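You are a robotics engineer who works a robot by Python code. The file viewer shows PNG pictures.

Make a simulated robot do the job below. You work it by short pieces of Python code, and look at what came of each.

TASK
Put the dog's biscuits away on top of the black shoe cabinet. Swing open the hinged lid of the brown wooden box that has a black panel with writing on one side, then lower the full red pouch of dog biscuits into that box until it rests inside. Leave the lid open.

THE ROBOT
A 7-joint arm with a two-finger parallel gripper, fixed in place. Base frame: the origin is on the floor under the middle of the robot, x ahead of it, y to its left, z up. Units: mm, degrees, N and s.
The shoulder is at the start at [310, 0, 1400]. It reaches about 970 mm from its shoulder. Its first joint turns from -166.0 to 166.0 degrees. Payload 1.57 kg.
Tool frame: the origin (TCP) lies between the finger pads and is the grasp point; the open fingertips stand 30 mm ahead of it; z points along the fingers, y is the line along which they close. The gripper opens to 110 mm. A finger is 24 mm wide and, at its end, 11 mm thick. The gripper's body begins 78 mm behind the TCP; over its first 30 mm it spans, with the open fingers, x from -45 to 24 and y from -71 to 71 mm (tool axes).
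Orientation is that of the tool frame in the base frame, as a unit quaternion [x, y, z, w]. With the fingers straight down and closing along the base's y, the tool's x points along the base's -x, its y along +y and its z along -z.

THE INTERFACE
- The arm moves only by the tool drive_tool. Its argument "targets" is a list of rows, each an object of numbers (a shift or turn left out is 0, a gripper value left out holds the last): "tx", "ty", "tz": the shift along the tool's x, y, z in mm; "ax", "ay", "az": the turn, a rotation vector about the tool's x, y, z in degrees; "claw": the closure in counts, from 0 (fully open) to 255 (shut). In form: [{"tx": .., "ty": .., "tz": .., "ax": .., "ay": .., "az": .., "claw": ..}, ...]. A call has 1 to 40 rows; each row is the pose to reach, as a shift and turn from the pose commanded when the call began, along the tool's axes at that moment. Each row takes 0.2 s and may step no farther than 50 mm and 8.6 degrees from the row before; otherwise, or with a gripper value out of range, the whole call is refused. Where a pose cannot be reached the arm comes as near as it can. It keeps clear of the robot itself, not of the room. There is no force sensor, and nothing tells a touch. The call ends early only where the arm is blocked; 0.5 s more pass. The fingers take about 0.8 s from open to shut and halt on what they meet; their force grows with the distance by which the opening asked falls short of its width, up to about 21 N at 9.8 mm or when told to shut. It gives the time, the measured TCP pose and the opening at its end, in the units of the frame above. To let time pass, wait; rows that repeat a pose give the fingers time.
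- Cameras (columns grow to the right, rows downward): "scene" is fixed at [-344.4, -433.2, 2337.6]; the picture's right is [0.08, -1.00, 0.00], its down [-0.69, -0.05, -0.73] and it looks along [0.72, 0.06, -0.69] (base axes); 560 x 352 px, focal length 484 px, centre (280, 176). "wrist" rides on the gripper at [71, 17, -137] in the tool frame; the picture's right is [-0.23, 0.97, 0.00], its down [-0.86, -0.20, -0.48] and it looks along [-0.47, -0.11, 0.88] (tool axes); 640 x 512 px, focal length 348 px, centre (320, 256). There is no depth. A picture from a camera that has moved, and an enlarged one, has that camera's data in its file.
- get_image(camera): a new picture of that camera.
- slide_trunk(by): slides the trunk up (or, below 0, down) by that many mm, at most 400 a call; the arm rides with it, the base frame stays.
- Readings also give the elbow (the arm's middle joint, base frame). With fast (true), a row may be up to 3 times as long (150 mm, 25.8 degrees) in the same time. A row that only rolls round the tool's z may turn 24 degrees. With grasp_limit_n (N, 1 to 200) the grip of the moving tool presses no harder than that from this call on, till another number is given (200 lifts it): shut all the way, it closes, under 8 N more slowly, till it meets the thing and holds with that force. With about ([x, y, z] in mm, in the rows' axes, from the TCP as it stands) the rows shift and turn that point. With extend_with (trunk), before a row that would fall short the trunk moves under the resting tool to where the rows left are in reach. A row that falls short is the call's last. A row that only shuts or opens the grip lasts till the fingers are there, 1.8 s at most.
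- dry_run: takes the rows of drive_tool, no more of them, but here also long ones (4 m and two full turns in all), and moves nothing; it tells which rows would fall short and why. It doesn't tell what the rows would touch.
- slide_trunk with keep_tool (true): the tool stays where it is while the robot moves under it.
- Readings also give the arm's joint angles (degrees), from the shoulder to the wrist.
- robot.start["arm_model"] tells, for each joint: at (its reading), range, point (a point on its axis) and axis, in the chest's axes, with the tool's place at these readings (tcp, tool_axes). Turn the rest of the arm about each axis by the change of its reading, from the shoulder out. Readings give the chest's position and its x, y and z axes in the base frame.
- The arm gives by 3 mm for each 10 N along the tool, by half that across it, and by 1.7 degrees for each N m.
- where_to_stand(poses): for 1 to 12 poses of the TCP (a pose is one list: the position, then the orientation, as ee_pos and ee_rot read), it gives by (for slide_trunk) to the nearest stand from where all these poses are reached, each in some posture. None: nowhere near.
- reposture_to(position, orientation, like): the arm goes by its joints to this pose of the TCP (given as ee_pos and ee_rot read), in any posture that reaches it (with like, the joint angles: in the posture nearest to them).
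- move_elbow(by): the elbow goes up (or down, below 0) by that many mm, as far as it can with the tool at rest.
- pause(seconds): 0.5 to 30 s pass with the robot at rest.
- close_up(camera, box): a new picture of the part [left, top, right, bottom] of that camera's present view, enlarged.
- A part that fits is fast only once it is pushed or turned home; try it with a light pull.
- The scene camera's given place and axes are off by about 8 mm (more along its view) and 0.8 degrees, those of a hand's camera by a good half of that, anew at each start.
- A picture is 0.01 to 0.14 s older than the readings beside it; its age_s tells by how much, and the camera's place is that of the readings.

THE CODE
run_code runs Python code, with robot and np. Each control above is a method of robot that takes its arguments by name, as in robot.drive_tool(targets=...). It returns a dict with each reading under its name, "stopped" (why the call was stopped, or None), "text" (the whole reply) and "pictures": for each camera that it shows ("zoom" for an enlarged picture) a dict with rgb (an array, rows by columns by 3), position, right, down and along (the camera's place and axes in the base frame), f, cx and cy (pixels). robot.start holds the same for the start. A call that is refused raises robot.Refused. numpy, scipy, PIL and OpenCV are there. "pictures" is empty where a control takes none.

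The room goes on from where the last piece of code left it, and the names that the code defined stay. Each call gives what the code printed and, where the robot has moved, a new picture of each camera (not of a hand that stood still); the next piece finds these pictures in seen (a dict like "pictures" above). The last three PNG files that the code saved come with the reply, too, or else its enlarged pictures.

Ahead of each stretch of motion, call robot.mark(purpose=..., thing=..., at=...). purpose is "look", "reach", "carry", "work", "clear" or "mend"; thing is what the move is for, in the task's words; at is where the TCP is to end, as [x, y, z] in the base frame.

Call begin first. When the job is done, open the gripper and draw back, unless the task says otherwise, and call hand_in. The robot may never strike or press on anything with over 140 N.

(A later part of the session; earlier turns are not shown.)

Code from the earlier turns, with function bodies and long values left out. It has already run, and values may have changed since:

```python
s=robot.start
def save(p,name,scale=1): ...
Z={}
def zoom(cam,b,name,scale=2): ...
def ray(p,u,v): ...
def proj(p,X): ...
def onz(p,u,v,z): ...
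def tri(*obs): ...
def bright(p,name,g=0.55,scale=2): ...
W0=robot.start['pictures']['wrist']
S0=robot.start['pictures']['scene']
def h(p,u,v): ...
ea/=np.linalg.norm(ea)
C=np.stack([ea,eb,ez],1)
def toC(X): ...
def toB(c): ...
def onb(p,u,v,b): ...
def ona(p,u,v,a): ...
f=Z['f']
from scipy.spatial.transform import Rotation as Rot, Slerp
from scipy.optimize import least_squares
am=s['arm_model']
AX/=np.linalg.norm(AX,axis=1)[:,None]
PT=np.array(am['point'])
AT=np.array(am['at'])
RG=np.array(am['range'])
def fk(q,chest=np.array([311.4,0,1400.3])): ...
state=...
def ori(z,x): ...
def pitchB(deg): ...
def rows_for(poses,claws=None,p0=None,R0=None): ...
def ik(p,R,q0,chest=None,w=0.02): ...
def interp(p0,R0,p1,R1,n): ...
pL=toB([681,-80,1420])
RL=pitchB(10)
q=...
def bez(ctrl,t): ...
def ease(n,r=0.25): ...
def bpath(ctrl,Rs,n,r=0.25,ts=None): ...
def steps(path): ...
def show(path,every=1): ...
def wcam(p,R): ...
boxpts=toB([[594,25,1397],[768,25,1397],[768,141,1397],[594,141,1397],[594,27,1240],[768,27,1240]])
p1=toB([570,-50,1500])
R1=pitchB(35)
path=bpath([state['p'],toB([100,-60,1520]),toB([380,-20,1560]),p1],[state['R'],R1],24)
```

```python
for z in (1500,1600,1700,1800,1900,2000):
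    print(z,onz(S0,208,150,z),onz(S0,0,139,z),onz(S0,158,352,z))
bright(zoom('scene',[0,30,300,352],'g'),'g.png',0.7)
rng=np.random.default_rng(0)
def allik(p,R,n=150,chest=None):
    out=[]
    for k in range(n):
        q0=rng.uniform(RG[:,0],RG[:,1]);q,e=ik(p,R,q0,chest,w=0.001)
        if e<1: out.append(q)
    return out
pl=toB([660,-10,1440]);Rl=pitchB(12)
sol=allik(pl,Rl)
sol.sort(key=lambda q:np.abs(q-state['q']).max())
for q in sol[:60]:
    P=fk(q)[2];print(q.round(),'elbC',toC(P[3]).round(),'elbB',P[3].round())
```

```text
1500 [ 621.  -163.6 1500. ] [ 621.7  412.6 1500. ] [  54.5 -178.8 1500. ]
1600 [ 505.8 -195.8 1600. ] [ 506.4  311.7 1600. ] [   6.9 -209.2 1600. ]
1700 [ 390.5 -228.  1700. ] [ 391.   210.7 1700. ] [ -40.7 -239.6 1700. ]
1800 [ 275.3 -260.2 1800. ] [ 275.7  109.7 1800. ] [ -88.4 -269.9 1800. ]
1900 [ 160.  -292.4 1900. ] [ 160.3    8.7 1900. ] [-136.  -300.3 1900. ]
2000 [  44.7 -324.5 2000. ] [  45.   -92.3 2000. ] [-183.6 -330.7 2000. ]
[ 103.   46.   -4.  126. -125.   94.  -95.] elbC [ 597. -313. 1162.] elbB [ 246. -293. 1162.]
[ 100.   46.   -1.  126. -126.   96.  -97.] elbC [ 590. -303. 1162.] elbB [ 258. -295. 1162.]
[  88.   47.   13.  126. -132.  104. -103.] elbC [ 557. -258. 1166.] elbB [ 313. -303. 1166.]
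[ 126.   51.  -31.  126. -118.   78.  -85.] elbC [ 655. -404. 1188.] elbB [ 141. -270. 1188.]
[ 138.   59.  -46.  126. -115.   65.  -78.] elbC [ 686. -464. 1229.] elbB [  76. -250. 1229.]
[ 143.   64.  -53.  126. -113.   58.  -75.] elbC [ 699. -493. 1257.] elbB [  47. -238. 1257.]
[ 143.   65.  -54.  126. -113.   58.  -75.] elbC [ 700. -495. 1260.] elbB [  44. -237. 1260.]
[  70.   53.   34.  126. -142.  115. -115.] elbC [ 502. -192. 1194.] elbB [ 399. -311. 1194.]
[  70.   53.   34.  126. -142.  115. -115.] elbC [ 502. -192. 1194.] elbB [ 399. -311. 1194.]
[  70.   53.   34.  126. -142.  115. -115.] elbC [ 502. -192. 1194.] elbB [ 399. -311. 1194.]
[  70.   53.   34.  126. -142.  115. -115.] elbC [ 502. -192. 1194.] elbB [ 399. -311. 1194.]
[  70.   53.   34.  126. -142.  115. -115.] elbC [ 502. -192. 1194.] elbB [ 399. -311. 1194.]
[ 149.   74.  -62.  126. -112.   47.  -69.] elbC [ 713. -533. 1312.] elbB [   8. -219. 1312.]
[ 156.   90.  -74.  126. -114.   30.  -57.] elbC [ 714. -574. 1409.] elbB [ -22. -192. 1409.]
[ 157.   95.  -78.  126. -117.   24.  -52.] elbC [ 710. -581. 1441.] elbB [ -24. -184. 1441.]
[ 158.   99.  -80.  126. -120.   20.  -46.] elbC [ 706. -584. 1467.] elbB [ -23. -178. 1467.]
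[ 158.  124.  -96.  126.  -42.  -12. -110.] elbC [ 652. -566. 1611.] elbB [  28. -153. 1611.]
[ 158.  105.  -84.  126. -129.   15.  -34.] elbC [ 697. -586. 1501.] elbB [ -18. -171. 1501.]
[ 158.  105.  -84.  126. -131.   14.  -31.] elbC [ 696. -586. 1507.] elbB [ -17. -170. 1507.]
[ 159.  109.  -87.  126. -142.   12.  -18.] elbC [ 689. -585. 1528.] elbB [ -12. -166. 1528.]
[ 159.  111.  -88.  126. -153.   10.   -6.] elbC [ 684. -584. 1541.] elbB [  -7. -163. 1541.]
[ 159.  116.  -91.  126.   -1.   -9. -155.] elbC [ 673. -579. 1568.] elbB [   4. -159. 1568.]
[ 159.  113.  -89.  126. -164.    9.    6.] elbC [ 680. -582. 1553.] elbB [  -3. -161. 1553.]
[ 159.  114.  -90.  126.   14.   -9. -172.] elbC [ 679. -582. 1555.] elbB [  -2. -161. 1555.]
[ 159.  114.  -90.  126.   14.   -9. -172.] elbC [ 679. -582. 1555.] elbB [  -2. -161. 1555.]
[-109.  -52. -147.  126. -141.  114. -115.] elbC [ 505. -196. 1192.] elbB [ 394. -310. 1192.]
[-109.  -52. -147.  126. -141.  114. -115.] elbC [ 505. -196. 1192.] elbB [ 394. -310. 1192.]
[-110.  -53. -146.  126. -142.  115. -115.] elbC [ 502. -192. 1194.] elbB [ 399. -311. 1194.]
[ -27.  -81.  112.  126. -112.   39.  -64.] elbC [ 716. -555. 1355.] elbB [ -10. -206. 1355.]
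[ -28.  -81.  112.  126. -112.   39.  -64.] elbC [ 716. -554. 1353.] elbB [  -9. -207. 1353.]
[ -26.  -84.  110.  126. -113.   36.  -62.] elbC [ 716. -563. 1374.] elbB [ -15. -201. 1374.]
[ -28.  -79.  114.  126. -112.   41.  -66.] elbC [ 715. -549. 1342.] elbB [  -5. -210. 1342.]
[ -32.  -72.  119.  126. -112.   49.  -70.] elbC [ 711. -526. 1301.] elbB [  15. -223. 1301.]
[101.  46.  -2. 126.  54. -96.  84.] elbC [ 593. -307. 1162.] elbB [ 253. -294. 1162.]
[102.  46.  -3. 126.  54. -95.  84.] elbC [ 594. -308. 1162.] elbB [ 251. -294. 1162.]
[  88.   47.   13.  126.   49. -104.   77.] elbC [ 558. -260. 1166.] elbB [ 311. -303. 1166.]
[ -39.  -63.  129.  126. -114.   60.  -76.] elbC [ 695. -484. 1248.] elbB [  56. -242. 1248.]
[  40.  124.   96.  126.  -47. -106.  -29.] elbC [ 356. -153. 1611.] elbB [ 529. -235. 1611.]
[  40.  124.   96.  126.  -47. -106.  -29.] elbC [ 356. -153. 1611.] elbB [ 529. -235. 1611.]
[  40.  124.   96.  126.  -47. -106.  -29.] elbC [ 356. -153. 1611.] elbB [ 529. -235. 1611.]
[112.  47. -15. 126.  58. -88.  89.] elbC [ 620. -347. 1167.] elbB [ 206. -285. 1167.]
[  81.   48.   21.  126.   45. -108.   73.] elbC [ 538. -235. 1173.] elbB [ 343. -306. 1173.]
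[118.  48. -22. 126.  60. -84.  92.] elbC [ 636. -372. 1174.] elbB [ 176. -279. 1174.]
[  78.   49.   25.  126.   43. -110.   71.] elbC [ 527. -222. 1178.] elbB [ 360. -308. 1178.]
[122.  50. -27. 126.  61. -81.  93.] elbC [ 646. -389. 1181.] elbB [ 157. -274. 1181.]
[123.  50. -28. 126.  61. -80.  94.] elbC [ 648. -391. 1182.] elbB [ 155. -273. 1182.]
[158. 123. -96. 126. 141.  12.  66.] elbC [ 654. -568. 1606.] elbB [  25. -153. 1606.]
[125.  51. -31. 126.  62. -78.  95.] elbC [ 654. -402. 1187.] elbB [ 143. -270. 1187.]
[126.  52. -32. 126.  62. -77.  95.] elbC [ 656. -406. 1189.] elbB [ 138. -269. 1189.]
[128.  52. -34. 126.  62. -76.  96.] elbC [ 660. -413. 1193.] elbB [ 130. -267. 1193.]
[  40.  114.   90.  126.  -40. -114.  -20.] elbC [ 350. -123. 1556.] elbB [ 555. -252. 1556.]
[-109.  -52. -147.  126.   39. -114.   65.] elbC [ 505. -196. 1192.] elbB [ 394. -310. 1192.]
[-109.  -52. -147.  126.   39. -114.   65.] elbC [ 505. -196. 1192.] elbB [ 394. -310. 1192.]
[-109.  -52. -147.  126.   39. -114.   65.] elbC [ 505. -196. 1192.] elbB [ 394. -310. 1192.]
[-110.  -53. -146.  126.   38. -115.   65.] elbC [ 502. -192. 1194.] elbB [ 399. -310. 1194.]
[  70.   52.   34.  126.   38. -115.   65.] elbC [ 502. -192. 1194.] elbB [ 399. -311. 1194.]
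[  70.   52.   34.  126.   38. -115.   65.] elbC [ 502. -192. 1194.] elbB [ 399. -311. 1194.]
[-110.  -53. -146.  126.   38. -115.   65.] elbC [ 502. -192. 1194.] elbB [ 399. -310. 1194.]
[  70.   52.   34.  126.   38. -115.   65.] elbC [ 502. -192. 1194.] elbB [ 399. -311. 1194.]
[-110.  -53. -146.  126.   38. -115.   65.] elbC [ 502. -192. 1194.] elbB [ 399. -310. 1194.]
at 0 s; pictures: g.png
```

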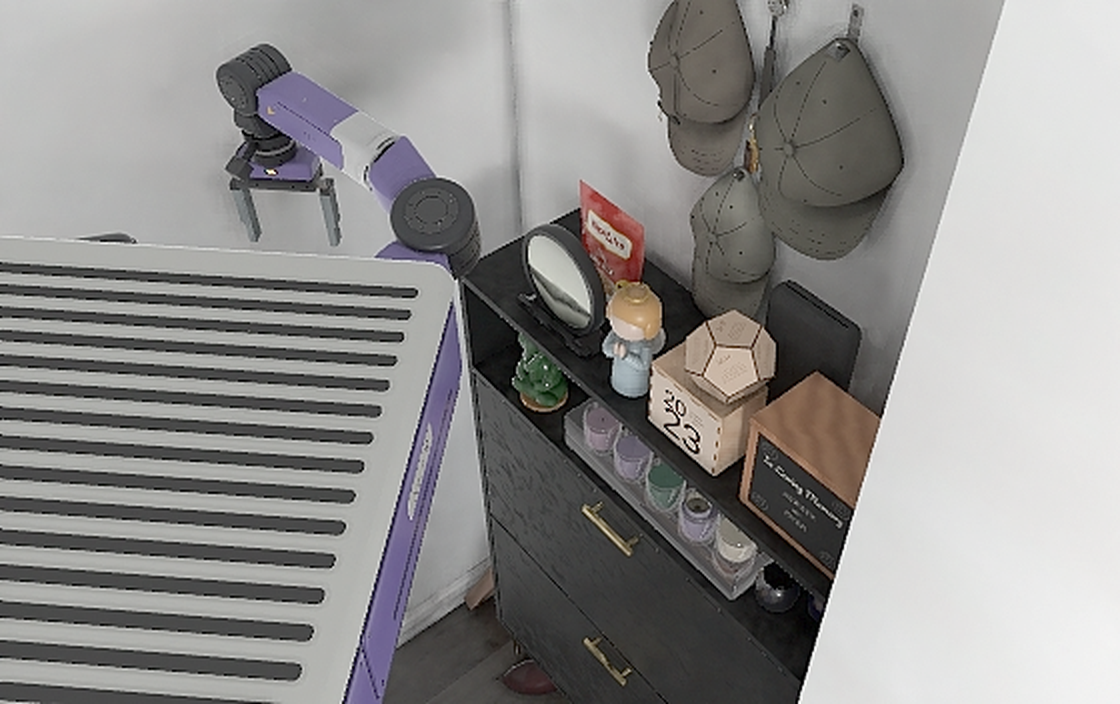

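```python
def lean(phi,tilt=0):
    t=np.radians(phi);R=ori([np.sin(t),0,-np.cos(t)],[-1,0,0] if phi<80 else [0,0,-1])
    return Rot.from_rotvec(ea*np.radians(tilt)).as_matrix()@R
def ik3(p,R,q0,j3,chest=None):
    chest=state['chest'] if chest is None else chest
    idx=[0,1,3,4,5,6]
    def full(x):
        q=np.zeros(7);q[idx]=x;q[2]=j3;return q
    def res(x):
        P,RR,_=fk(full(x),chest)
        return np.r_[P-p,Rot.from_matrix(RR.T@R).as_rotvec(degrees=True)*3]
    r=least_squares(res,np.array(q0,float)[idx]);return full(r.x),np.linalg.norm(r.fun)
def bodyclear(q,chest):
    P=fk(q,chest)[2];pts=np.concatenate([np.linspace(P[2],P[3],8),np.linspace(P[3],P[5],8)])
    dx=np.maximum(pts[:,0]-170,0);dy=np.maximum(np.abs(pts[:,1])-290,0)
    return np.hypot(dx,dy).min()
ch=state['chest']+[0,0,30]
for name,pc in (('place',[681,85,1430]),('above',[681,85,1600]),('pick',[208,140,1415])):
  for phi in (0,20,40,60):
    q=np.array([110,110,-90,50,-80,100,-20.])
    print(name,phi)
    for j3 in (-130,-110,-90,-70,-50,-30,-10):
        q,e=ik3(toB(pc),lean(phi),q,j3,ch)
        ok=np.all((q>=RG[:,0])&(q<=RG[:,1])) and e<1
        print('   ',q.round(),round(e),ok,'clr',round(bodyclear(q,ch)),'elbC',toC(fk(q,ch)[2][3]).round())
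print(bodyclear(np.array([112,95.5,-37,122,-83,96,-73.]),state['chest']),bodyclear(np.array([108,98,-38,121,-81,96,-76.]),state['chest']))
```

```text
place 0
    [  93.  125. -130.   44.  -39.   92. -106.] 0 False clr 136 elbC [ 567. -233. 1629.]
    [  97.  119. -110.   44.  -56.   98. -100.] 0 True clr 129 elbC [ 590. -236. 1605.]
    [ 98. 112. -90.  44. -74. 105. -97.] 0 True clr 125 elbC [ 605. -232. 1573.]
    [ 97. 104. -70.  44. -94. 114. -96.] 0 True clr 127 elbC [ 611. -219. 1538.]
    [  93.   97.  -50.   44. -116.  123.  -99.] 0 False clr 135 elbC [ 603. -201. 1505.]
    [  87.   92.  -30.   44. -140.  129. -105.] 0 False clr 147 elbC [ 584. -179. 1481.]
    [  80.   90.  -10.   44. -166.  133. -115.] 0 False clr 161 elbC [ 557. -157. 1468.]
place 20
    [  93.  132. -130.   63.  -55.   82.  -92.] 0 False clr 136 elbC [ 548. -252. 1668.]
    [  99.  124. -110.   63.  -71.   91.  -87.] 0 True clr 126 elbC [ 585. -254. 1633.]
    [101. 113. -90.  63. -89. 103. -85.] 0 True clr 114 elbC [ 613. -247. 1583.]
    [  99.  102.  -70.   63. -110.  116.  -88.] 0 False clr 120 elbC [ 622. -227. 1524.]
    [  93.   92.  -50.   63. -134.  127.  -96.] 0 False clr 134 elbC [ 608. -198. 1469.]
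    [  85.   85.  -30.   63. -162.  133. -109.] 0 False clr 151 elbC [ 574. -167. 1430.]
    [  75.   81.  -10.   63. -191.  134. -126.] 0 False clr 171 elbC [ 528. -138. 1411.]
place 40
    [  91.  134. -130.   76.  -75.   81.  -76.] 0 False clr 140 elbC [ 532. -249. 1679.]
    [  98.  125. -110.   76.  -90.   93.  -74.] 0 False clr 128 elbC [ 578. -251. 1637.]
    [ 100.  112.  -90.   76. -108.  108.  -77.] 0 True clr 117 elbC [ 614. -240. 1572.]
    [  98.   97.  -70.   76. -131.  122.  -85.] 0 False clr 125 elbC [ 622. -217. 1493.]
    [  91.   85.  -50.   76. -160.  131. -102.] 0 False clr 139 elbC [ 597. -186. 1423.]
    [  80.   77.  -30.   76. -190.  132. -121.] 0 False clr 159 elbC [ 549. -155. 1375.]
    [  69.   73.  -10.   76. -216.  127. -137.] 0 False clr 180 elbC [ 490. -128. 1353.]
place 60
    [  87.  131. -130.   84.  -96.   89.  -62.] 0 False clr 144 elbC [ 527. -231. 1665.]
    [  95.  120. -110.   84. -111.  103.  -65.] 0 True clr 132 elbC [ 579. -232. 1613.]
    [  98.  105.  -90.   84. -131.  118.  -74.] 0 False clr 125 elbC [ 616. -222. 1532.]
    [  95.   89.  -70.   84. -160.  128.  -93.] 0 False clr 130 elbC [ 615. -202. 1438.]
    [  87.   76.  -50.   84. -191.  130. -115.] 0 False clr 145 elbC [ 576. -177. 1361.]
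    [  77.   67.  -30.   84. -217.  123. -132.] 0 False clr 165 elbC [ 519. -154. 1313.]
    [  64.   63.  -10.   84. -235.  114. -142.] 0 False clr 185 elbC [ 455. -134. 1292.]
above 0
    [  81.  127. -130.   12.  -45.  111. -116.] 30 False clr 154 elbC [ 509. -200. 1643.]
    [  82.  126. -110.   12.  -64.  113. -115.] 30 False clr 153 elbC [ 509. -200. 1643.]
    [  83.  124.  -90.   12.  -83.  115. -114.] 30 False clr 152 elbC [ 509. -200. 1643.]
    [  82.  122.  -70.   12. -104.  117. -114.] 30 False clr 153 elbC [ 509. -200. 1643.]
    [  81.  120.  -50.   12. -125.  119. -115.] 30 False clr 156 elbC [ 509. -200. 1643.]
    [  79.  119.  -30.   12. -146.  121. -117.] 30 False clr 159 elbC [ 509. -200. 1643.]
    [  77.  118.  -10.   12. -169.  122. -120.] 30 False clr 163 elbC [ 509. -200. 1643.]
above 20
    [  74.  127. -130.   12.  -65.  109. -118.] 4 False clr 165 elbC [ 477. -181. 1640.]
    [  76.  125. -110.   12.  -84.  112. -117.] 4 False clr 164 elbC [ 477. -181. 1640.]
    [  76.  123.  -90.   12. -104.  114. -117.] 4 False clr 163 elbC [ 477. -181. 1640.]
    [  76.  121.  -70.   12. -124.  116. -118.] 4 False clr 165 elbC [ 477. -181. 1640.]
    [  74.  119.  -50.   12. -146.  117. -120.] 4 False clr 167 elbC [ 477. -181. 1640.]
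    [  73.  118.  -30.   12. -168.  118. -122.] 4 False clr 170 elbC [ 477. -181. 1640.]
    [  70.  117.  -10.   12. -190.  118. -125.] 4 False clr 174 elbC [ 477. -181. 1640.]
above 40
    [  83.  138. -130.   49.  -71.   96.  -98.] 0 False clr 149 elbC [ 491. -243. 1699.]
    [  88.  132. -110.   49.  -87.  103.  -96.] 0 False clr 143 elbC [ 519. -238. 1678.]
    [  90.  124.  -90.   49. -106.  112.  -97.] 0 False clr 140 elbC [ 542. -225. 1646.]
    [  88.  115.  -70.   49. -129.  121. -103.] 0 False clr 143 elbC [ 551. -203. 1607.]
    [  83.  107.  -50.   49. -156.  127. -112.] 0 False clr 153 elbC [ 543. -177. 1569.]
    [  76.  101.  -30.   49. -185.  129. -126.] 0 False clr 167 elbC [ 518. -150. 1540.]
    [  67.   98.  -10.   49. -214.  126. -138.] 0 False clr 184 elbC [ 480. -128. 1524.]
above 60
    [  84.  141. -130.   67.  -89.   93.  -84.] 0 False clr 148 elbC [ 486. -255. 1712.]
    [  91.  133. -110.   67. -103.  103.  -85.] 0 False clr 139 elbC [ 527. -248. 1682.]
    [  93.  122.  -90.   67. -122.  115.  -90.] 0 True clr 135 elbC [ 562. -231. 1633.]
    [  91.  109.  -70.   67. -148.  125. -101.] 0 False clr 139 elbC [ 575. -201. 1570.]
    [  84.   98.  -50.   67. -180.  129. -119.] 0 False clr 152 elbC [ 559. -166. 1509.]
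    [  75.   90.  -30.   67. -210.  125. -136.] 0 False clr 171 elbC [ 517. -133. 1464.]
    [  63.   86.  -10.   67. -234.  116. -148.] 0 False clr 191 elbC [ 460. -108. 1442.]
pick 0
    [  54.  129. -130.   57.  -37.   86.  -59.] 0 False clr 192 elbC [ 365. -162. 1654.]
    [  59.  122. -110.   57.  -53.   92.  -52.] 0 True clr 190 elbC [ 392. -144. 1621.]
    [ 61. 112. -90.  57. -71. 102. -47.] 0 True clr 191 elbC [ 406. -124. 1576.]
    [ 59. 102. -70.  57. -90. 113. -45.] 0 True clr 198 elbC [ 401. -106. 1524.]
    [  54.   93.  -50.   57. -111.  125.  -47.] 0 False clr 208 elbC [ 375.  -94. 1476.]
    [  46.   87.  -30.   57. -136.  134.  -56.] 0 False clr 219 elbC [ 334.  -91. 1442.]
    [  37.   83.  -10.   57. -165.  140.  -69.] 0 False clr 231 elbC [ 286.  -95. 1424.]
pick 20
    [  44.  124. -130.   50.  -55.  100.  -54.] 0 False clr 208 elbC [ 309. -146. 1627.]
    [  48.  118. -110.   50.  -72.  107.  -50.] 0 True clr 208 elbC [ 329. -129. 1598.]
    [ 50. 110. -90.  50. -90. 117. -49.] 0 False clr 210 elbC [ 337. -113. 1560.]
    [  48.  101.  -70.   50. -111.  126.  -51.] 0 False clr 215 elbC [ 330. -100. 1517.]
    [  44.   93.  -50.   50. -136.  134.  -58.] 0 False clr 223 elbC [ 308.  -95. 1479.]
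    [  37.   88.  -30.   50. -164.  139.  -70.] 0 False clr 231 elbC [ 274.  -97. 1450.]
    [  29.   85.  -10.   50. -194.  139.  -85.] 0 False clr 240 elbC [ 235. -106. 1436.]
pick 40
    [  35.  117. -130.   41.  -75.  113.  -56.] 0 True clr 224 elbC [ 253. -134. 1584.]
    [  38.  112. -110.   41.  -93.  120.  -55.] 0 False clr 224 elbC [ 266. -121. 1560.]
    [  39.  105.  -90.   41. -113.  128.  -57.] 0 False clr 226 elbC [ 271. -110. 1529.]
    [  38.   98.  -70.   41. -137.  134.  -63.] 0 False clr 230 elbC [ 264. -105. 1497.]
    [  35.   92.  -50.   41. -165.  138.  -73.] 0 False clr 235 elbC [ 247. -105. 1468.]
    [  29.   87.  -30.   41. -193.  138.  -85.] 0 False clr 240 elbC [ 223. -111. 1446.]
    [  23.   85.  -10.   41. -220.  135.  -95.] 0 False clr 246 elbC [ 194. -121. 1435.]
pick 60
    [  27.  108. -130.   32.  -97.  123.  -63.] 0 False clr 237 elbC [ 204. -131. 1529.]
    [  30.  104. -110.   32. -117.  129.  -65.] 0 False clr 237 elbC [ 213. -123. 1511.]
    [  31.   99.  -90.   32. -140.  134.  -70.] 0 False clr 238 elbC [ 215. -117. 1490.]
    [  30.   93.  -70.   32. -166.  136.  -78.] 0 False clr 240 elbC [ 211. -116. 1467.]
    [  27.   89.  -50.   32. -192.  136.  -86.] 0 False clr 242 elbC [ 200. -119. 1448.]
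    [  23.   85.  -30.   32. -217.  134.  -94.] 0 False clr 245 elbC [ 184. -126. 1433.]
    [  18.   84.  -10.   32. -240.  130.  -99.] 0 False clr 249 elbC [ 165. -135. 1426.]
42.475610490017004 63.77231594225657
at 0 s; pictures: none, as the robot has not moved
```

```python
def ypr(yaw,pitch,roll=0):
    R=pitchB(pitch)@Rot.from_rotvec([0,0,np.radians(roll)]).as_matrix()
    return Rot.from_rotvec([0,0,-np.radians(yaw)]).as_matrix()@R
def dr(path):
    t=robot.dry_run(targets=rows_for(path))['text'];return t[:260]
import itertools
for yaw,pit in ((0,15),(30,15),(45,20),(30,45),(0,60)):
  for zc in (1400,1550):
    p1=toB([640-yaw*1.3,-20,1440]);R1=ypr(yaw,pit)
    path=bpath([state['p'],toB([100,-30,zc]),toB([380,10,zc]),p1],[state['R'],R1],30,r=0.15)
    print(yaw,pit,zc,dr(path))
```

```text
0 15 1400 every row is in reach
0 15 1550 every row is in reach
30 15 1400 would fall short: row 20, 21, 22, 23, 24, 25 (row 20: joint 4 at its end (1 is at the shoulder); short by 19.0 mm and 5.0 degrees; another posture of the arm reaches the last pose; with extend_with the robot looks for a place from which the rows are in reach)
30 15 1550 would fall short: row 19, 20, 21, 22, 23, 24, 25, 26, 27, 28, 29, 30 (row 19: the arm would meet the robot's body; short by 19.0 mm and 4.0 degrees; another posture of the arm reaches the last pose; with extend_with the robot looks for a place from which the r
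45 20 1400 every row is in reach
45 20 1550 would fall short: row 19, 20, 21, 22, 23, 24, 25, 26, 27, 28, 29, 30 (row 19: the arm would meet the robot's body; short by 8.0 mm and 2.0 degrees; another posture of the arm reaches the last pose; with extend_with the robot looks for a place from which the ro
30 45 1400 every row is in reach
30 45 1550 every row is in reach
0 60 1400 every row is in reach
0 60 1550 every row is in reach
at 0 s; pictures: scene, wrist
```

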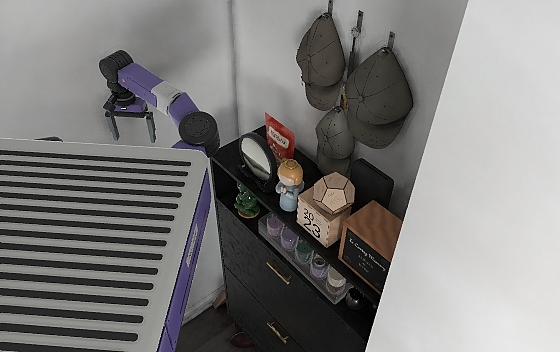

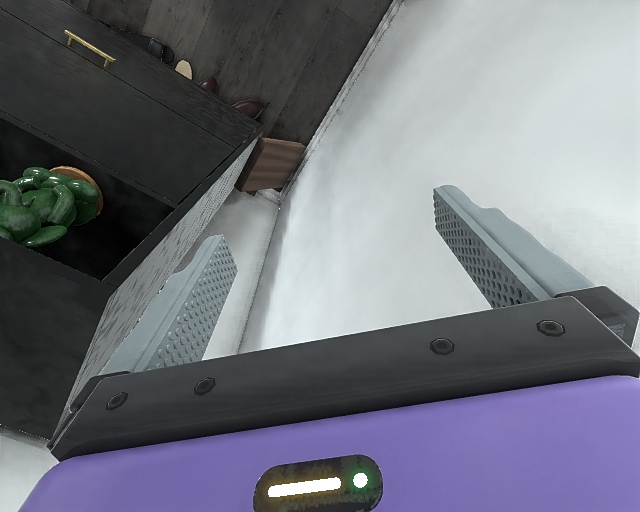

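```python
p1=toB([640,-70,1470]);R1=pitchB(22)
for cb in ((-60,-30),(-50,-10),(-80,-50)):
  for zc in (1500,1550,1600):
    path=bpath([state['p'],toB([100,cb[0],zc]),toB([380,cb[1],zc]),p1],[state['R'],R1],27,r=0.15)
    rest=[(toB([660,0,1440]),pitchB(12)),(toB([660,40,1500]),pitchB(15)),(toB([660,120,1540]),pitchB(25)),(toB([600,0,1560]),pitchB(35)),
          (toB([400,20,1560]),lean(0,35)),(toB([208,100,1520]),lean(0,15)),(toB([208,140,1415]),lean(0,0)),(toB([208,60,1610]),lean(0,25)),(toB([450,0,1660]),lean(0,30)),(toB([681,10,1585]),lean(0,22)),(toB([681,85,1430]),lean(0,0))]
    print(cb,zc,np.round(steps(path),1),dr(path+rest))
```

```text
(-60, -30) 1500 [34.8  6.2] would fall short: row 16, 17, 18, 19, 20, 21, 22, 23, 24, 25, 26, 27, 28, 29, 30, 33, 34, 35, 36, 37, 38 (row 16: the arm would meet the robot's body; short by 21.0 mm and 4.0 degrees; another posture of the arm reaches the last pose; with extend_with the robo
(-60, -30) 1550 [37.3  6.2] would fall short: row 16, 17, 18, 19, 20, 21, 22, 23, 24, 25, 26, 27, 28, 29, 30, 33, 34, 35, 36, 37, 38 (row 16: the arm would meet the robot's body; short by 20.0 mm and 4.0 degrees; another posture of the arm reaches the last pose; with extend_with the robo
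(-60, -30) 1600 [40.2  6.2] would fall short: row 16, 17, 18, 19, 20, 21, 22, 23, 24, 25, 26, 27, 28, 29, 30, 33, 34, 35, 36, 37, 38 (row 16: the arm would meet the robot's body; short by 30.0 mm and 5.0 degrees; another posture of the arm reaches the last pose; with extend_with the robo
(-50, -10) 1500 [35.3  6.2] would fall short: row 17, 18, 19, 20, 21, 22, 23, 24, 25, 26, 27, 28, 29, 33, 34, 35, 36, 37, 38 (row 17: the arm would meet the robot's body; short by 33.0 mm and 6.0 degrees; another posture of the arm reaches the last pose; with extend_with the robot looks 
(-50, -10) 1550 [37.7  6.2] would fall short: row 17, 18, 19, 20, 21, 22, 23, 24, 25, 26, 27, 28, 29, 33, 34, 35, 36, 37, 38 (row 17: the arm would meet the robot's body; short by 33.0 mm and 6.0 degrees; another posture of the arm reaches the last pose; with extend_with the robot looks 
(-50, -10) 1600 [40.7  6.2] would fall short: row 17, 18, 19, 20, 21, 22, 23, 24, 25, 26, 27, 28, 29, 33, 34, 35, 36, 37, 38 (row 17: the arm would meet the robot's body; short by 32.0 mm and 6.0 degrees; another posture of the arm reaches the last pose; with extend_with the robot looks 
(-80, -50) 1500 [34.6  6.2] would fall short: row 15, 16, 17, 18, 19, 20, 21, 22, 23, 24, 25, 26, 27, 28, 29, 30, 33, 34, 35, 36, 37, 38 (row 15: the arm would meet the robot's body; short by 10.0 mm and 2.0 degrees; another posture of the arm reaches the last pose; with extend_with the 
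(-80, -50) 1550 [36.5  6.2] would fall short: row 15, 16, 17, 18, 19, 20, 21, 22, 23, 24, 25, 26, 27, 28, 29, 30, 33, 34, 35, 36, 37, 38 (row 15: the arm would meet the robot's body; short by 10.0 mm and 2.0 degrees; another posture of the arm reaches the last pose; with extend_with the 
(-80, -50) 1600 [39.6  6.2] would fall short: row 15, 16, 17, 18, 19, 20, 21, 22, 23, 24, 25, 26, 27, 28, 29, 30, 31, 32, 33, 34, 35, 36, 37, 38 (row 15: the arm would meet the robot's body; short by 23.0 mm and 4.0 degrees; another posture of the arm reaches the last pose; with extend_w
at 0 s; pictures: scene, wrist
```

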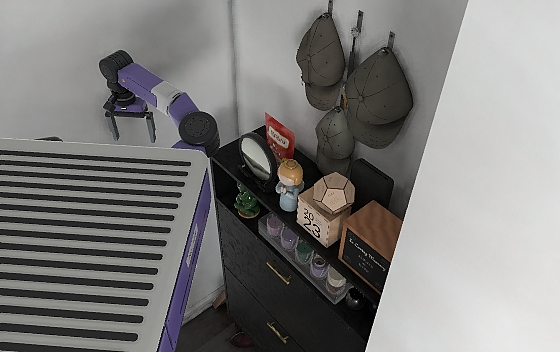

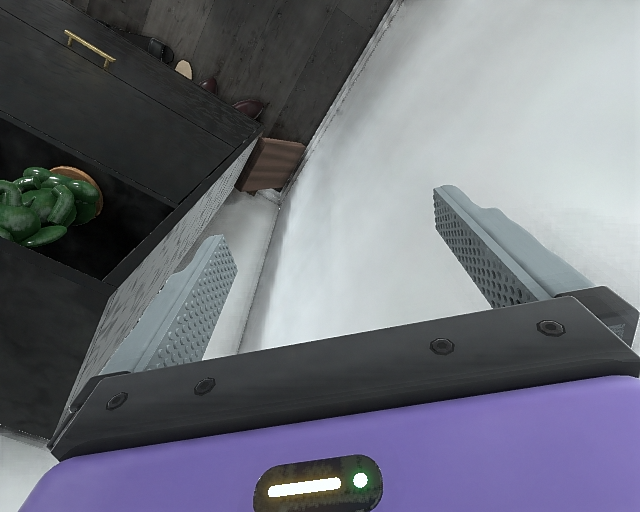

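```python
def sim(path):
    q=state['q'];out=[]
    for p,R in path:
        q,e=ik(p,R,q);out.append((q,e,bodyclear(q,state['chest'])))
    return out
p1=toB([650,-45,1455]);R1=pitchB(15)
for cb in ((-60,-30),(-30,0)):
  for zc in (1350,1450,1550):
   for tend in (1,0.7,0.5):
    Rs=[state['R'],R1] if tend==1 else [state['R'],R1,R1]
    path=bpath([state['p'],toB([100,cb[0],zc]),toB([380,cb[1],zc]),p1],Rs,32,r=0.15,ts=[0,1] if tend==1 else [0,tend,1])
    o=sim(path)
    print(cb,zc,tend,o[-1][0].round(),'maxerr',round(max(x[1] for x in o)),'clr',round(min(x[2] for x in o)),dr(path)[:150].replace('would fall short','WFS').split('(row')[-1][:70])
```

```text
(-60, -30) 1350 1 [ 138.   60.  -41.  129. -111.   73.  -76.] maxerr 0 clr 0  20: the arm would meet the robot's body; short by 15.0 mm and 3.0 deg
(-60, -30) 1350 0.7 [ 155.   80.  -62.  129. -106.   47.  -67.] maxerr 51 clr 0  14: joint 4 at its end (1 is at the shoulder); s
(-60, -30) 1350 0.5 [ 158.   86.  -66.  129. -105.   40.  -64.] maxerr 65 clr 0  11: joint 4 at its end (1 is at the 
(-60, -30) 1450 1 [ 133.   57.  -35.  129. -112.   79.  -79.] maxerr 0 clr 0  18: the arm would meet the robot's body; short by 9.0 mm and 2.0
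(-60, -30) 1450 0.7 [ 152.   76.  -58.  129. -106.   52.  -68.] maxerr 31 clr 0  16: joint 4 at its end (1 is at the shoulder); short by 
(-60, -30) 1450 0.5 [ 159.   89.  -68.  129. -105.   37.  -62.] maxerr 42 clr 0  12: joint 4 at its end (1 is at the shou
(-60, -30) 1550 1 [ 130.   55.  -30.  129. -113.   83.  -80.] maxerr 0 clr 0  19: the arm would meet the robot's body; short by 28.0 mm and 5.0 de
(-60, -30) 1550 0.7 [ 137.   60.  -39.  129. -111.   75.  -77.] maxerr 6 clr 0  17: the arm would meet the robot's body; short by 29.0 mm an
(-60, -30) 1550 0.5 [ 146.   67.  -50.  129. -108.   63.  -73.] maxerr 13 clr 0  15: joint 4 at its end (1 is at the shoulder); short
(-30, 0) 1350 1 [ 139.   61.  -41.  129. -110.   73.  -76.] maxerr 0 clr 0 every row is in reach
(-30, 0) 1350 0.7 [ 153.   77.  -60.  129. -106.   50.  -68.] maxerr 39 clr 0  15: joint 4 at its end (1 is at the shoulder); short
(-30, 0) 1350 0.5 [ 159.   89.  -68.  129. -105.   36.  -62.] maxerr 52 clr 0  12: joint 4 at its end (1 is at the shou
(-30, 0) 1450 1 [ 134.   58.  -36.  129. -112.   78.  -78.] maxerr 0 clr 0  20: the arm would meet the robot's body; short by 19.0 mm and 3.0 deg
(-30, 0) 1450 0.7 [ 148.   70.  -53.  129. -108.   60.  -71.] maxerr 21 clr 0  17: joint 4 at its end (1 is at the shoulder); short by 6.0 
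(-30, 0) 1450 0.5 [ 157.   86.  -66.  129. -105.   40.  -64.] maxerr 31 clr 0  13: joint 4 at its end (1 is at the shoulder
(-30, 0) 1550 1 [ 131.   56.  -32.  129. -113.   81.  -80.] maxerr 0 clr 0  20: the arm would meet the robot's body; short by 10.0 mm and 2.0 deg
(-30, 0) 1550 0.7 [ 136.   59.  -38.  129. -111.   75.  -77.] maxerr 0 clr 0  17: the arm would meet the robot's body; short by 28.0 mm and 7.
(-30, 0) 1550 0.5 [ 141.   63.  -44.  129. -110.   70.  -75.] maxerr 3 clr 0  18: joint 4 at its end (1 is at the shoulder); short by 30.0 mm
at 0 s; pictures: scene, wrist
```

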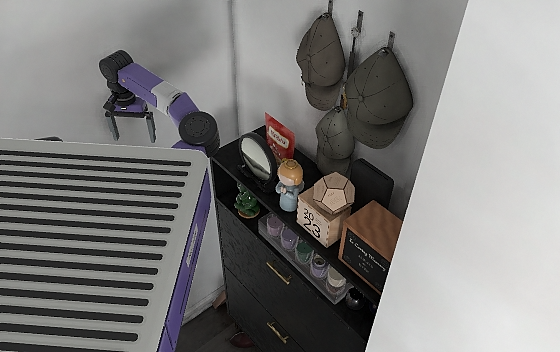

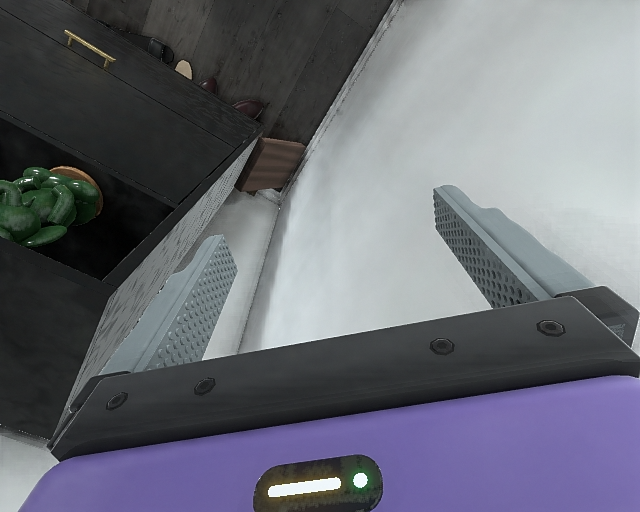

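```python
Rmid=Slerp([0,1],Rot.from_matrix([state['R'],pitchB(15)]))
pouchpts=toB([[139,140,1437],[277,140,1434],[139,140,1240],[277,140,1240],[291,170,1681],[286,250,1472]])
for t,pc in ((0.4,[200,-70,1480]),(0.5,[250,-65,1490]),(0.55,[280,-60,1490])):
    R=Rmid(t).as_matrix();print(t,(C.T@R).round(2).T.tolist());print(proj(wcam(toB(pc),R),pouchpts).round().tolist())
```

```text
0.4 [[-0.11, -0.9, -0.41], [-0.9, -0.08, 0.42], [-0.41, 0.42, -0.81]]
[[375.0, 319.0], [255.0, 391.0], [289.0, 209.0], [194.0, 258.0], [408.0, 768.0], [288.0, 452.0]]
0.5 [[-0.35, -0.83, -0.43], [-0.83, 0.06, 0.55], [-0.43, 0.55, -0.71]]
[[412.0, 240.0], [316.0, 328.0], [300.0, 156.0], [222.0, 223.0], [520.0, 583.0], [353.0, 377.0]]
0.55 [[-0.46, -0.78, -0.43], [-0.78, 0.12, 0.61], [-0.43, 0.61, -0.66]]
[[428.0, 194.0], [341.0, 291.0], [303.0, 122.0], [232.0, 199.0], [567.0, 505.0], [380.0, 337.0]]
at 0 s; pictures: none, as the robot has not moved
```

```python
def upd(r):
    state['p']=np.array(r['ee_pos']);state['R']=Rot.from_quat(r['ee_rot']).as_matrix();state['q']=np.array(r['joint angles']);state['chest']=np.array(r['chest position']);state['r']=r
def go(path,claws=None,**kw):
    r=robot.drive_tool(targets=rows_for(path,claws),**kw)
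    upd(r)
    err=state['p']-path[-1][0];ang=np.degrees(Rot.from_matrix(state['R'].T@path[-1][1]).magnitude())
    print('stopped',r['stopped'],'t',r['time_s'],'tcpC',toC(state['p']),'errC',err@C,round(ang,2),'grip',r['grip_width'],'q',state['q'],'elbC',toC(r['elbow']),'chest',state['chest'])
    if r['stopped'] or np.linalg.norm(err)>4: print(r['text'])
    return r
p1=toB([250,-65,1490]);R1=Rmid(0.5).as_matrix()
path=bpath([state['p'],toB([60,-100,1450]),p1],[state['R'],R1],13,r=0.2)
print(steps(path),dr(path))
robot.mark(purpose='reach',thing='lid of the brown wooden box',at=p1.tolist())
r=go(path)
print([ (x[0].round()) for x in sim(path[-1:])])
```

```text
(np.float64(38.251386441553095), np.float64(6.911503068115689)) every row is in reach
stopped None t 3.8 tcpC [ 250.9  -65.1 1490.1] errC [ 0.9 -0.1  0.1] 0.24 grip 109.9 q [ 98.7  96.4 -41.4 128.7 -82.8  89.4 -86.2] elbC [ 633.  -234.3 1469. ] chest [ 310.4   -1.5 1399.2]
[array([ 99.,  96., -42., 129., -83.,  89., -86.])]
at 4 s; pictures: scene, wrist
```

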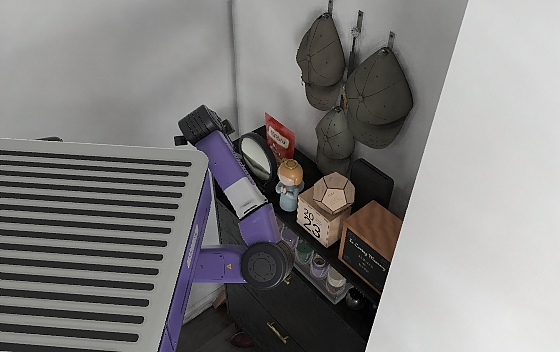

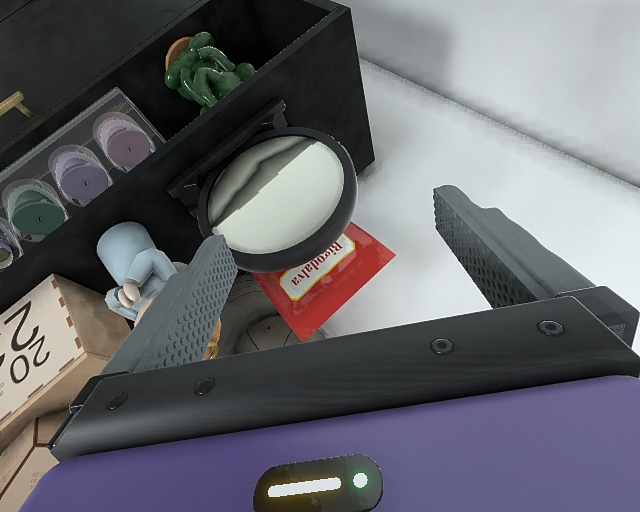

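```python
W1=seen['wrist'];S1=seen['scene']
print({k:v for k,v in W1.items() if k!='rgb'})
bright(zoom('wrist',[230,200,420,352],'w1p'),'w1p.png',0.7)
bright(W1,'w1.png',0.55)
```

```text
{'position': array([ 555.9, -142.5, 1566.5]), 'right': array([0.7, 0.3, 0.6]), 'down': array([-0.2, -0.8,  0.6]), 'along': array([ 0.7, -0.5, -0.5]), 'f': 347.6, 'cx': 320.0, 'cy': 256.0, 'age_s': 0.036}
at 4 s; pictures: w1p.png, w1.png
```

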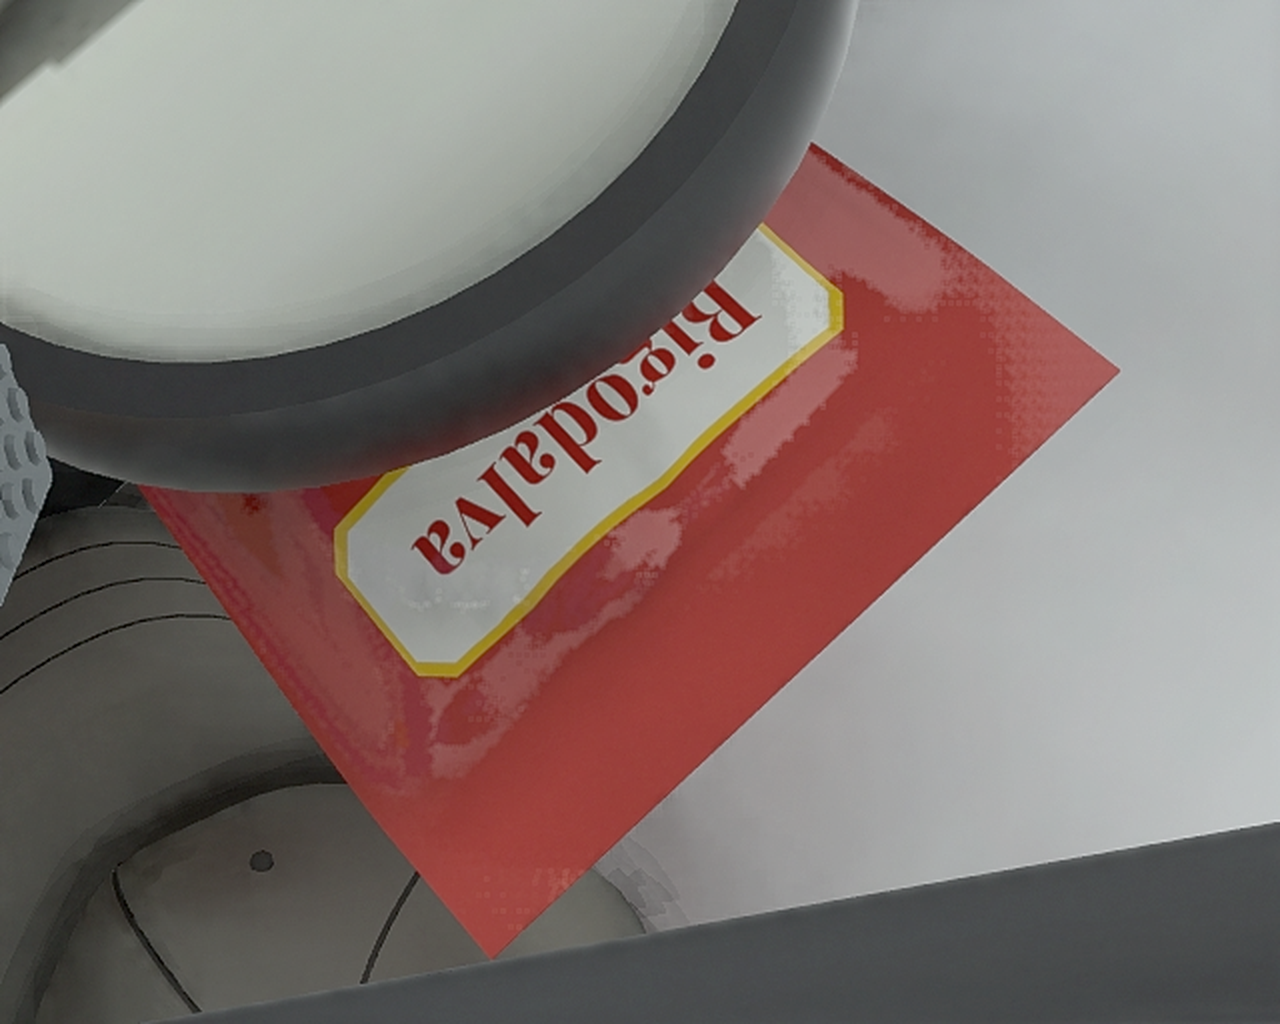

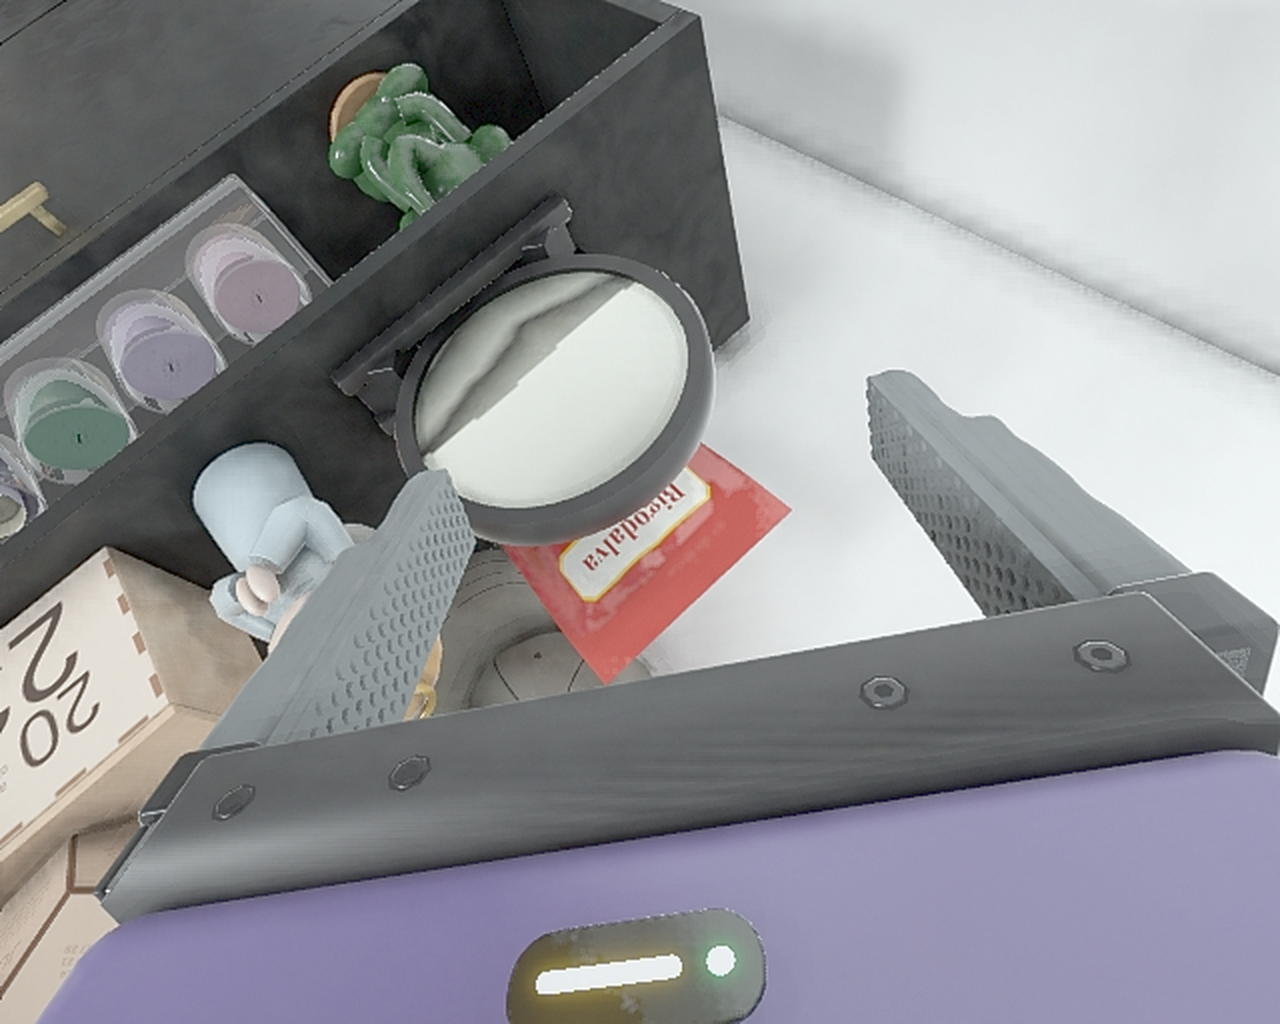

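```python
def T(*o):
    X,e=tri(*o);return toC(X).round(1),np.round(e,1)
print('pouchL',T(h(Z['w1p'],1120,371),h(Z['a'],597,85)))
print('pouchR',T(h(Z['w1p'],493,958),h(Z['a'],802,236)))
print('FL',T(h(W1,698,14),h(W0,232,575)))
print('BL',T(h(W1,750,319),h(W0,97,888)),T(h(W1,750,319),h(Z['a'],594,177)))
print('cal FLb',T(h(W1,106,549),h(Z['d'],45,227)),'top',T(h(W1,169,707),h(Z['d'],55,47)))
print('mir',T(h(W1,334,377),h(Z['a'],620,645)),T(h(W1,558,194),h(Z['a'],398,464)))
p1=toB([650,-45,1455]);R1=pitchB(15)
for ctrl in ([[450,-30,1500]],[[450,-10,1560]],[[450,-30,1560],[650,0,1560]],[[400,-30,1450],[600,-20,1450]]):
  for Rs in ([state['R'],R1],[state['R'],pitchB(50),R1],[state['R'],ypr(-20,50),R1],[state['R'],ypr(-30,25),R1]):
    path=bpath([state['p']]+[toB(c) for c in ctrl]+[p1],Rs,20,r=0.15)
    print(ctrl,len(Rs),np.round(steps(path),1),dr(path)[:130])
```

```text
pouchL (array([ 164.2,  123.4, 1449.4]), array([7.7, 7.7]))
pouchR (array([ 293.5,  125.2, 1446. ]), array([4.5, 4.5]))
FL (array([   5.8,   22.8, 1215. ]), array([7.7, 7.7]))
BL (array([   7.9,  279. , 1225.3]), array([1.2, 1.2])) (array([  37.7,  218.6, 1277.1]), array([7.9, 7.9]))
cal FLb (array([ 426.5,   24.9, 1254.7]), array([5.3, 5.3])) top (array([ 425.4,   25.1, 1359. ]), array([2.1, 2.1]))
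mir (array([ 292.9,   22.4, 1275.4]), array([0.9, 0.9])) (array([ 161.9,    1.1, 1303.8]), array([1.5, 1.5]))
[[450, -30, 1500]] 2 [24.   4.3] would fall short: row 5, 6, 7, 8, 9, 10, 11, 12, 13, 14, 15, 16, 17, 18, 19, 20 (row 5: the arm would meet the robot's body; short
[[450, -30, 1500]] 3 [24.   8.4] would fall short: row 6, 7, 8, 9, 10, 11, 12, 13, 14, 15, 16, 17, 18, 19, 20 (row 6: the arm would meet the robot's body; short by
[[450, -30, 1500]] 3 [24.   6.2] every row is in reach
[[450, -30, 1500]] 3 [24.   5.6] would fall short: row 5, 6, 7, 8, 9, 10, 11, 12, 13, 14, 15, 16, 17, 18, 19, 20 (row 5: the arm would meet the robot's body; short
[[450, -10, 1560]] 2 [25.7  4.3] would fall short: row 6, 7, 8, 9, 10, 11, 12, 13, 14, 15, 16, 17, 18, 19, 20 (row 6: the arm would meet the robot's body; short by
[[450, -10, 1560]] 3 [25.7  8.4] would fall short: row 8, 9, 10, 11, 12, 13, 14, 15, 16, 17, 18, 19, 20 (row 8: the arm would meet the robot's body; short by 23.0 
[[450, -10, 1560]] 3 [25.7  6.2] every row is in reach
[[450, -10, 1560]] 3 [25.7  5.6] would fall short: row 6, 7, 8, 9, 10, 11, 12, 13, 14, 15, 16, 17, 18, 19, 20 (row 6: the arm would meet the robot's body; short by
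[[450, -30, 1560], [650, 0, 1560]] 2 [36.4  4.3] would fall short: row 5, 6, 7, 8, 9, 10, 11, 12, 13, 14, 15, 16, 17, 18, 19, 20 (row 5: the arm would meet the robot's body; short
[[450, -30, 1560], [650, 0, 1560]] 3 [36.4  8.4] would fall short: row 6, 7, 8, 9, 10, 11, 12, 13, 14, 15, 16, 17, 18, 19, 20 (row 6: the arm would meet the robot's body; short by
[[450, -30, 1560], [650, 0, 1560]] 3 [36.4  6.2] every row is in reach
[[450, -30, 1560], [650, 0, 1560]] 3 [36.4  5.6] would fall short: row 5, 6, 7, 8, 9, 10, 11, 12, 13, 14, 15, 16, 17, 18, 19, 20 (row 5: the arm would meet the robot's body; short
[[400, -30, 1450], [600, -20, 1450]] 2 [29.1  4.3] would fall short: row 5, 6, 7, 8, 9, 10, 11, 12, 13, 14, 15, 16, 17, 18, 19, 20 (row 5: the arm would meet the robot's body; short
[[400, -30, 1450], [600, -20, 1450]] 3 [29.1  8.4] would fall short: row 6, 7, 8, 9, 10, 11, 12, 13, 14, 15, 16, 17, 18, 19, 20 (row 6: the arm would meet the robot's body; short by
[[400, -30, 1450], [600, -20, 1450]] 3 [29.1  6.2] every row is in reach
[[400, -30, 1450], [600, -20, 1450]] 3 [29.1  5.6] would fall short: row 5, 6, 7, 8, 9, 10, 11, 12, 13, 14, 15, 16, 17, 18, 19, 20 (row 5: the arm would meet the robot's body; short
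at 4 s; pictures: scene, wrist
```

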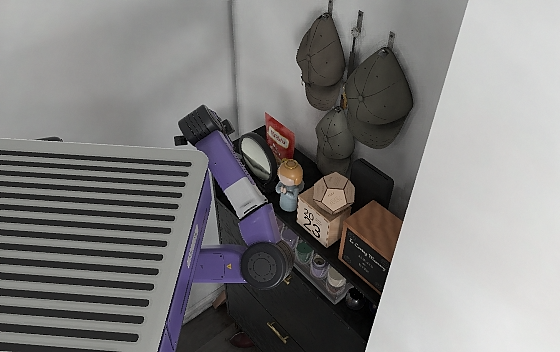

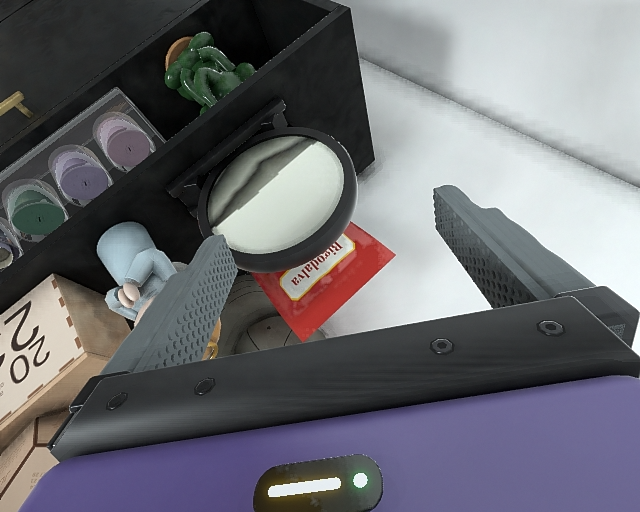

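```python
p1=toB([655,-50,1450]);R1=pitchB(15)
for n in (14,15,16,18,20):
    path=bpath([state['p'],toB([450,-25,1530]),p1],[state['R'],ypr(-20,50),R1],n,r=0.2)
    t=dr(path);print(n,np.round(steps(path),1),t[:100])
    if t.startswith('every') and steps(path)[1]<8.5: break
else: path=None
if path:
    robot.mark(purpose='reach',thing='lid of the brown wooden box',at=p1.tolist())
    r=go(path)
```

```text
14 [37.8  9.5] every row is in reach
15 [35.5  8.8] every row is in reach
16 [33.4  8.3] every row is in reach
stopped None t 7.4 tcpC [ 654.6  -50.3 1450.8] errC [-0.4 -0.3  0.8] 0.4 grip 109.9 q [ 135.9   57.   -36.5  129.3 -111.    76.7  -79.2] elbC [ 682.2 -457.8 1218.6] chest [ 310.4   -1.4 1400.1]
at 7 s; pictures: scene, wrist
```

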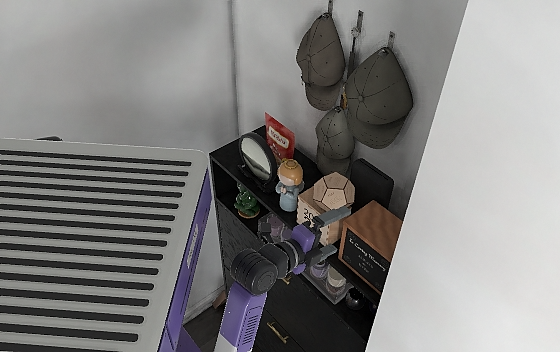

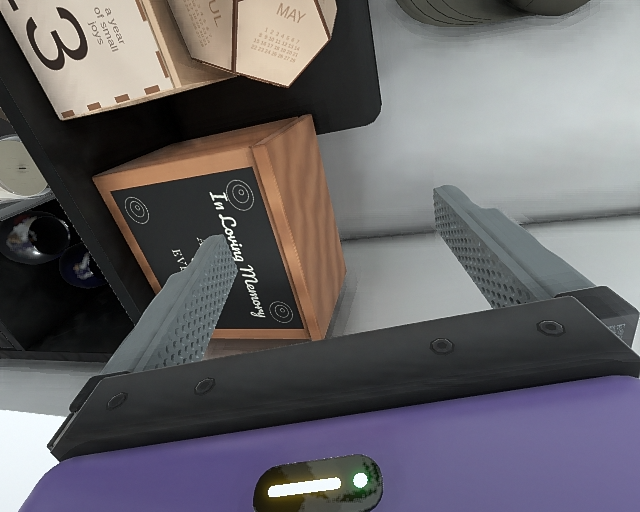

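```python
W2=seen['wrist'];S2=seen['scene']
bright(zoom('wrist',[220,100,340,196],'w2a'),'w2a.png',0.8)
bright(zoom('wrist',[250,250,370,346],'w2b'),'w2b.png',0.8)
bright(W2,'w2.png',0.7)
```

```text
at 7 s; pictures: w2a.png, w2b.png, w2.png
```

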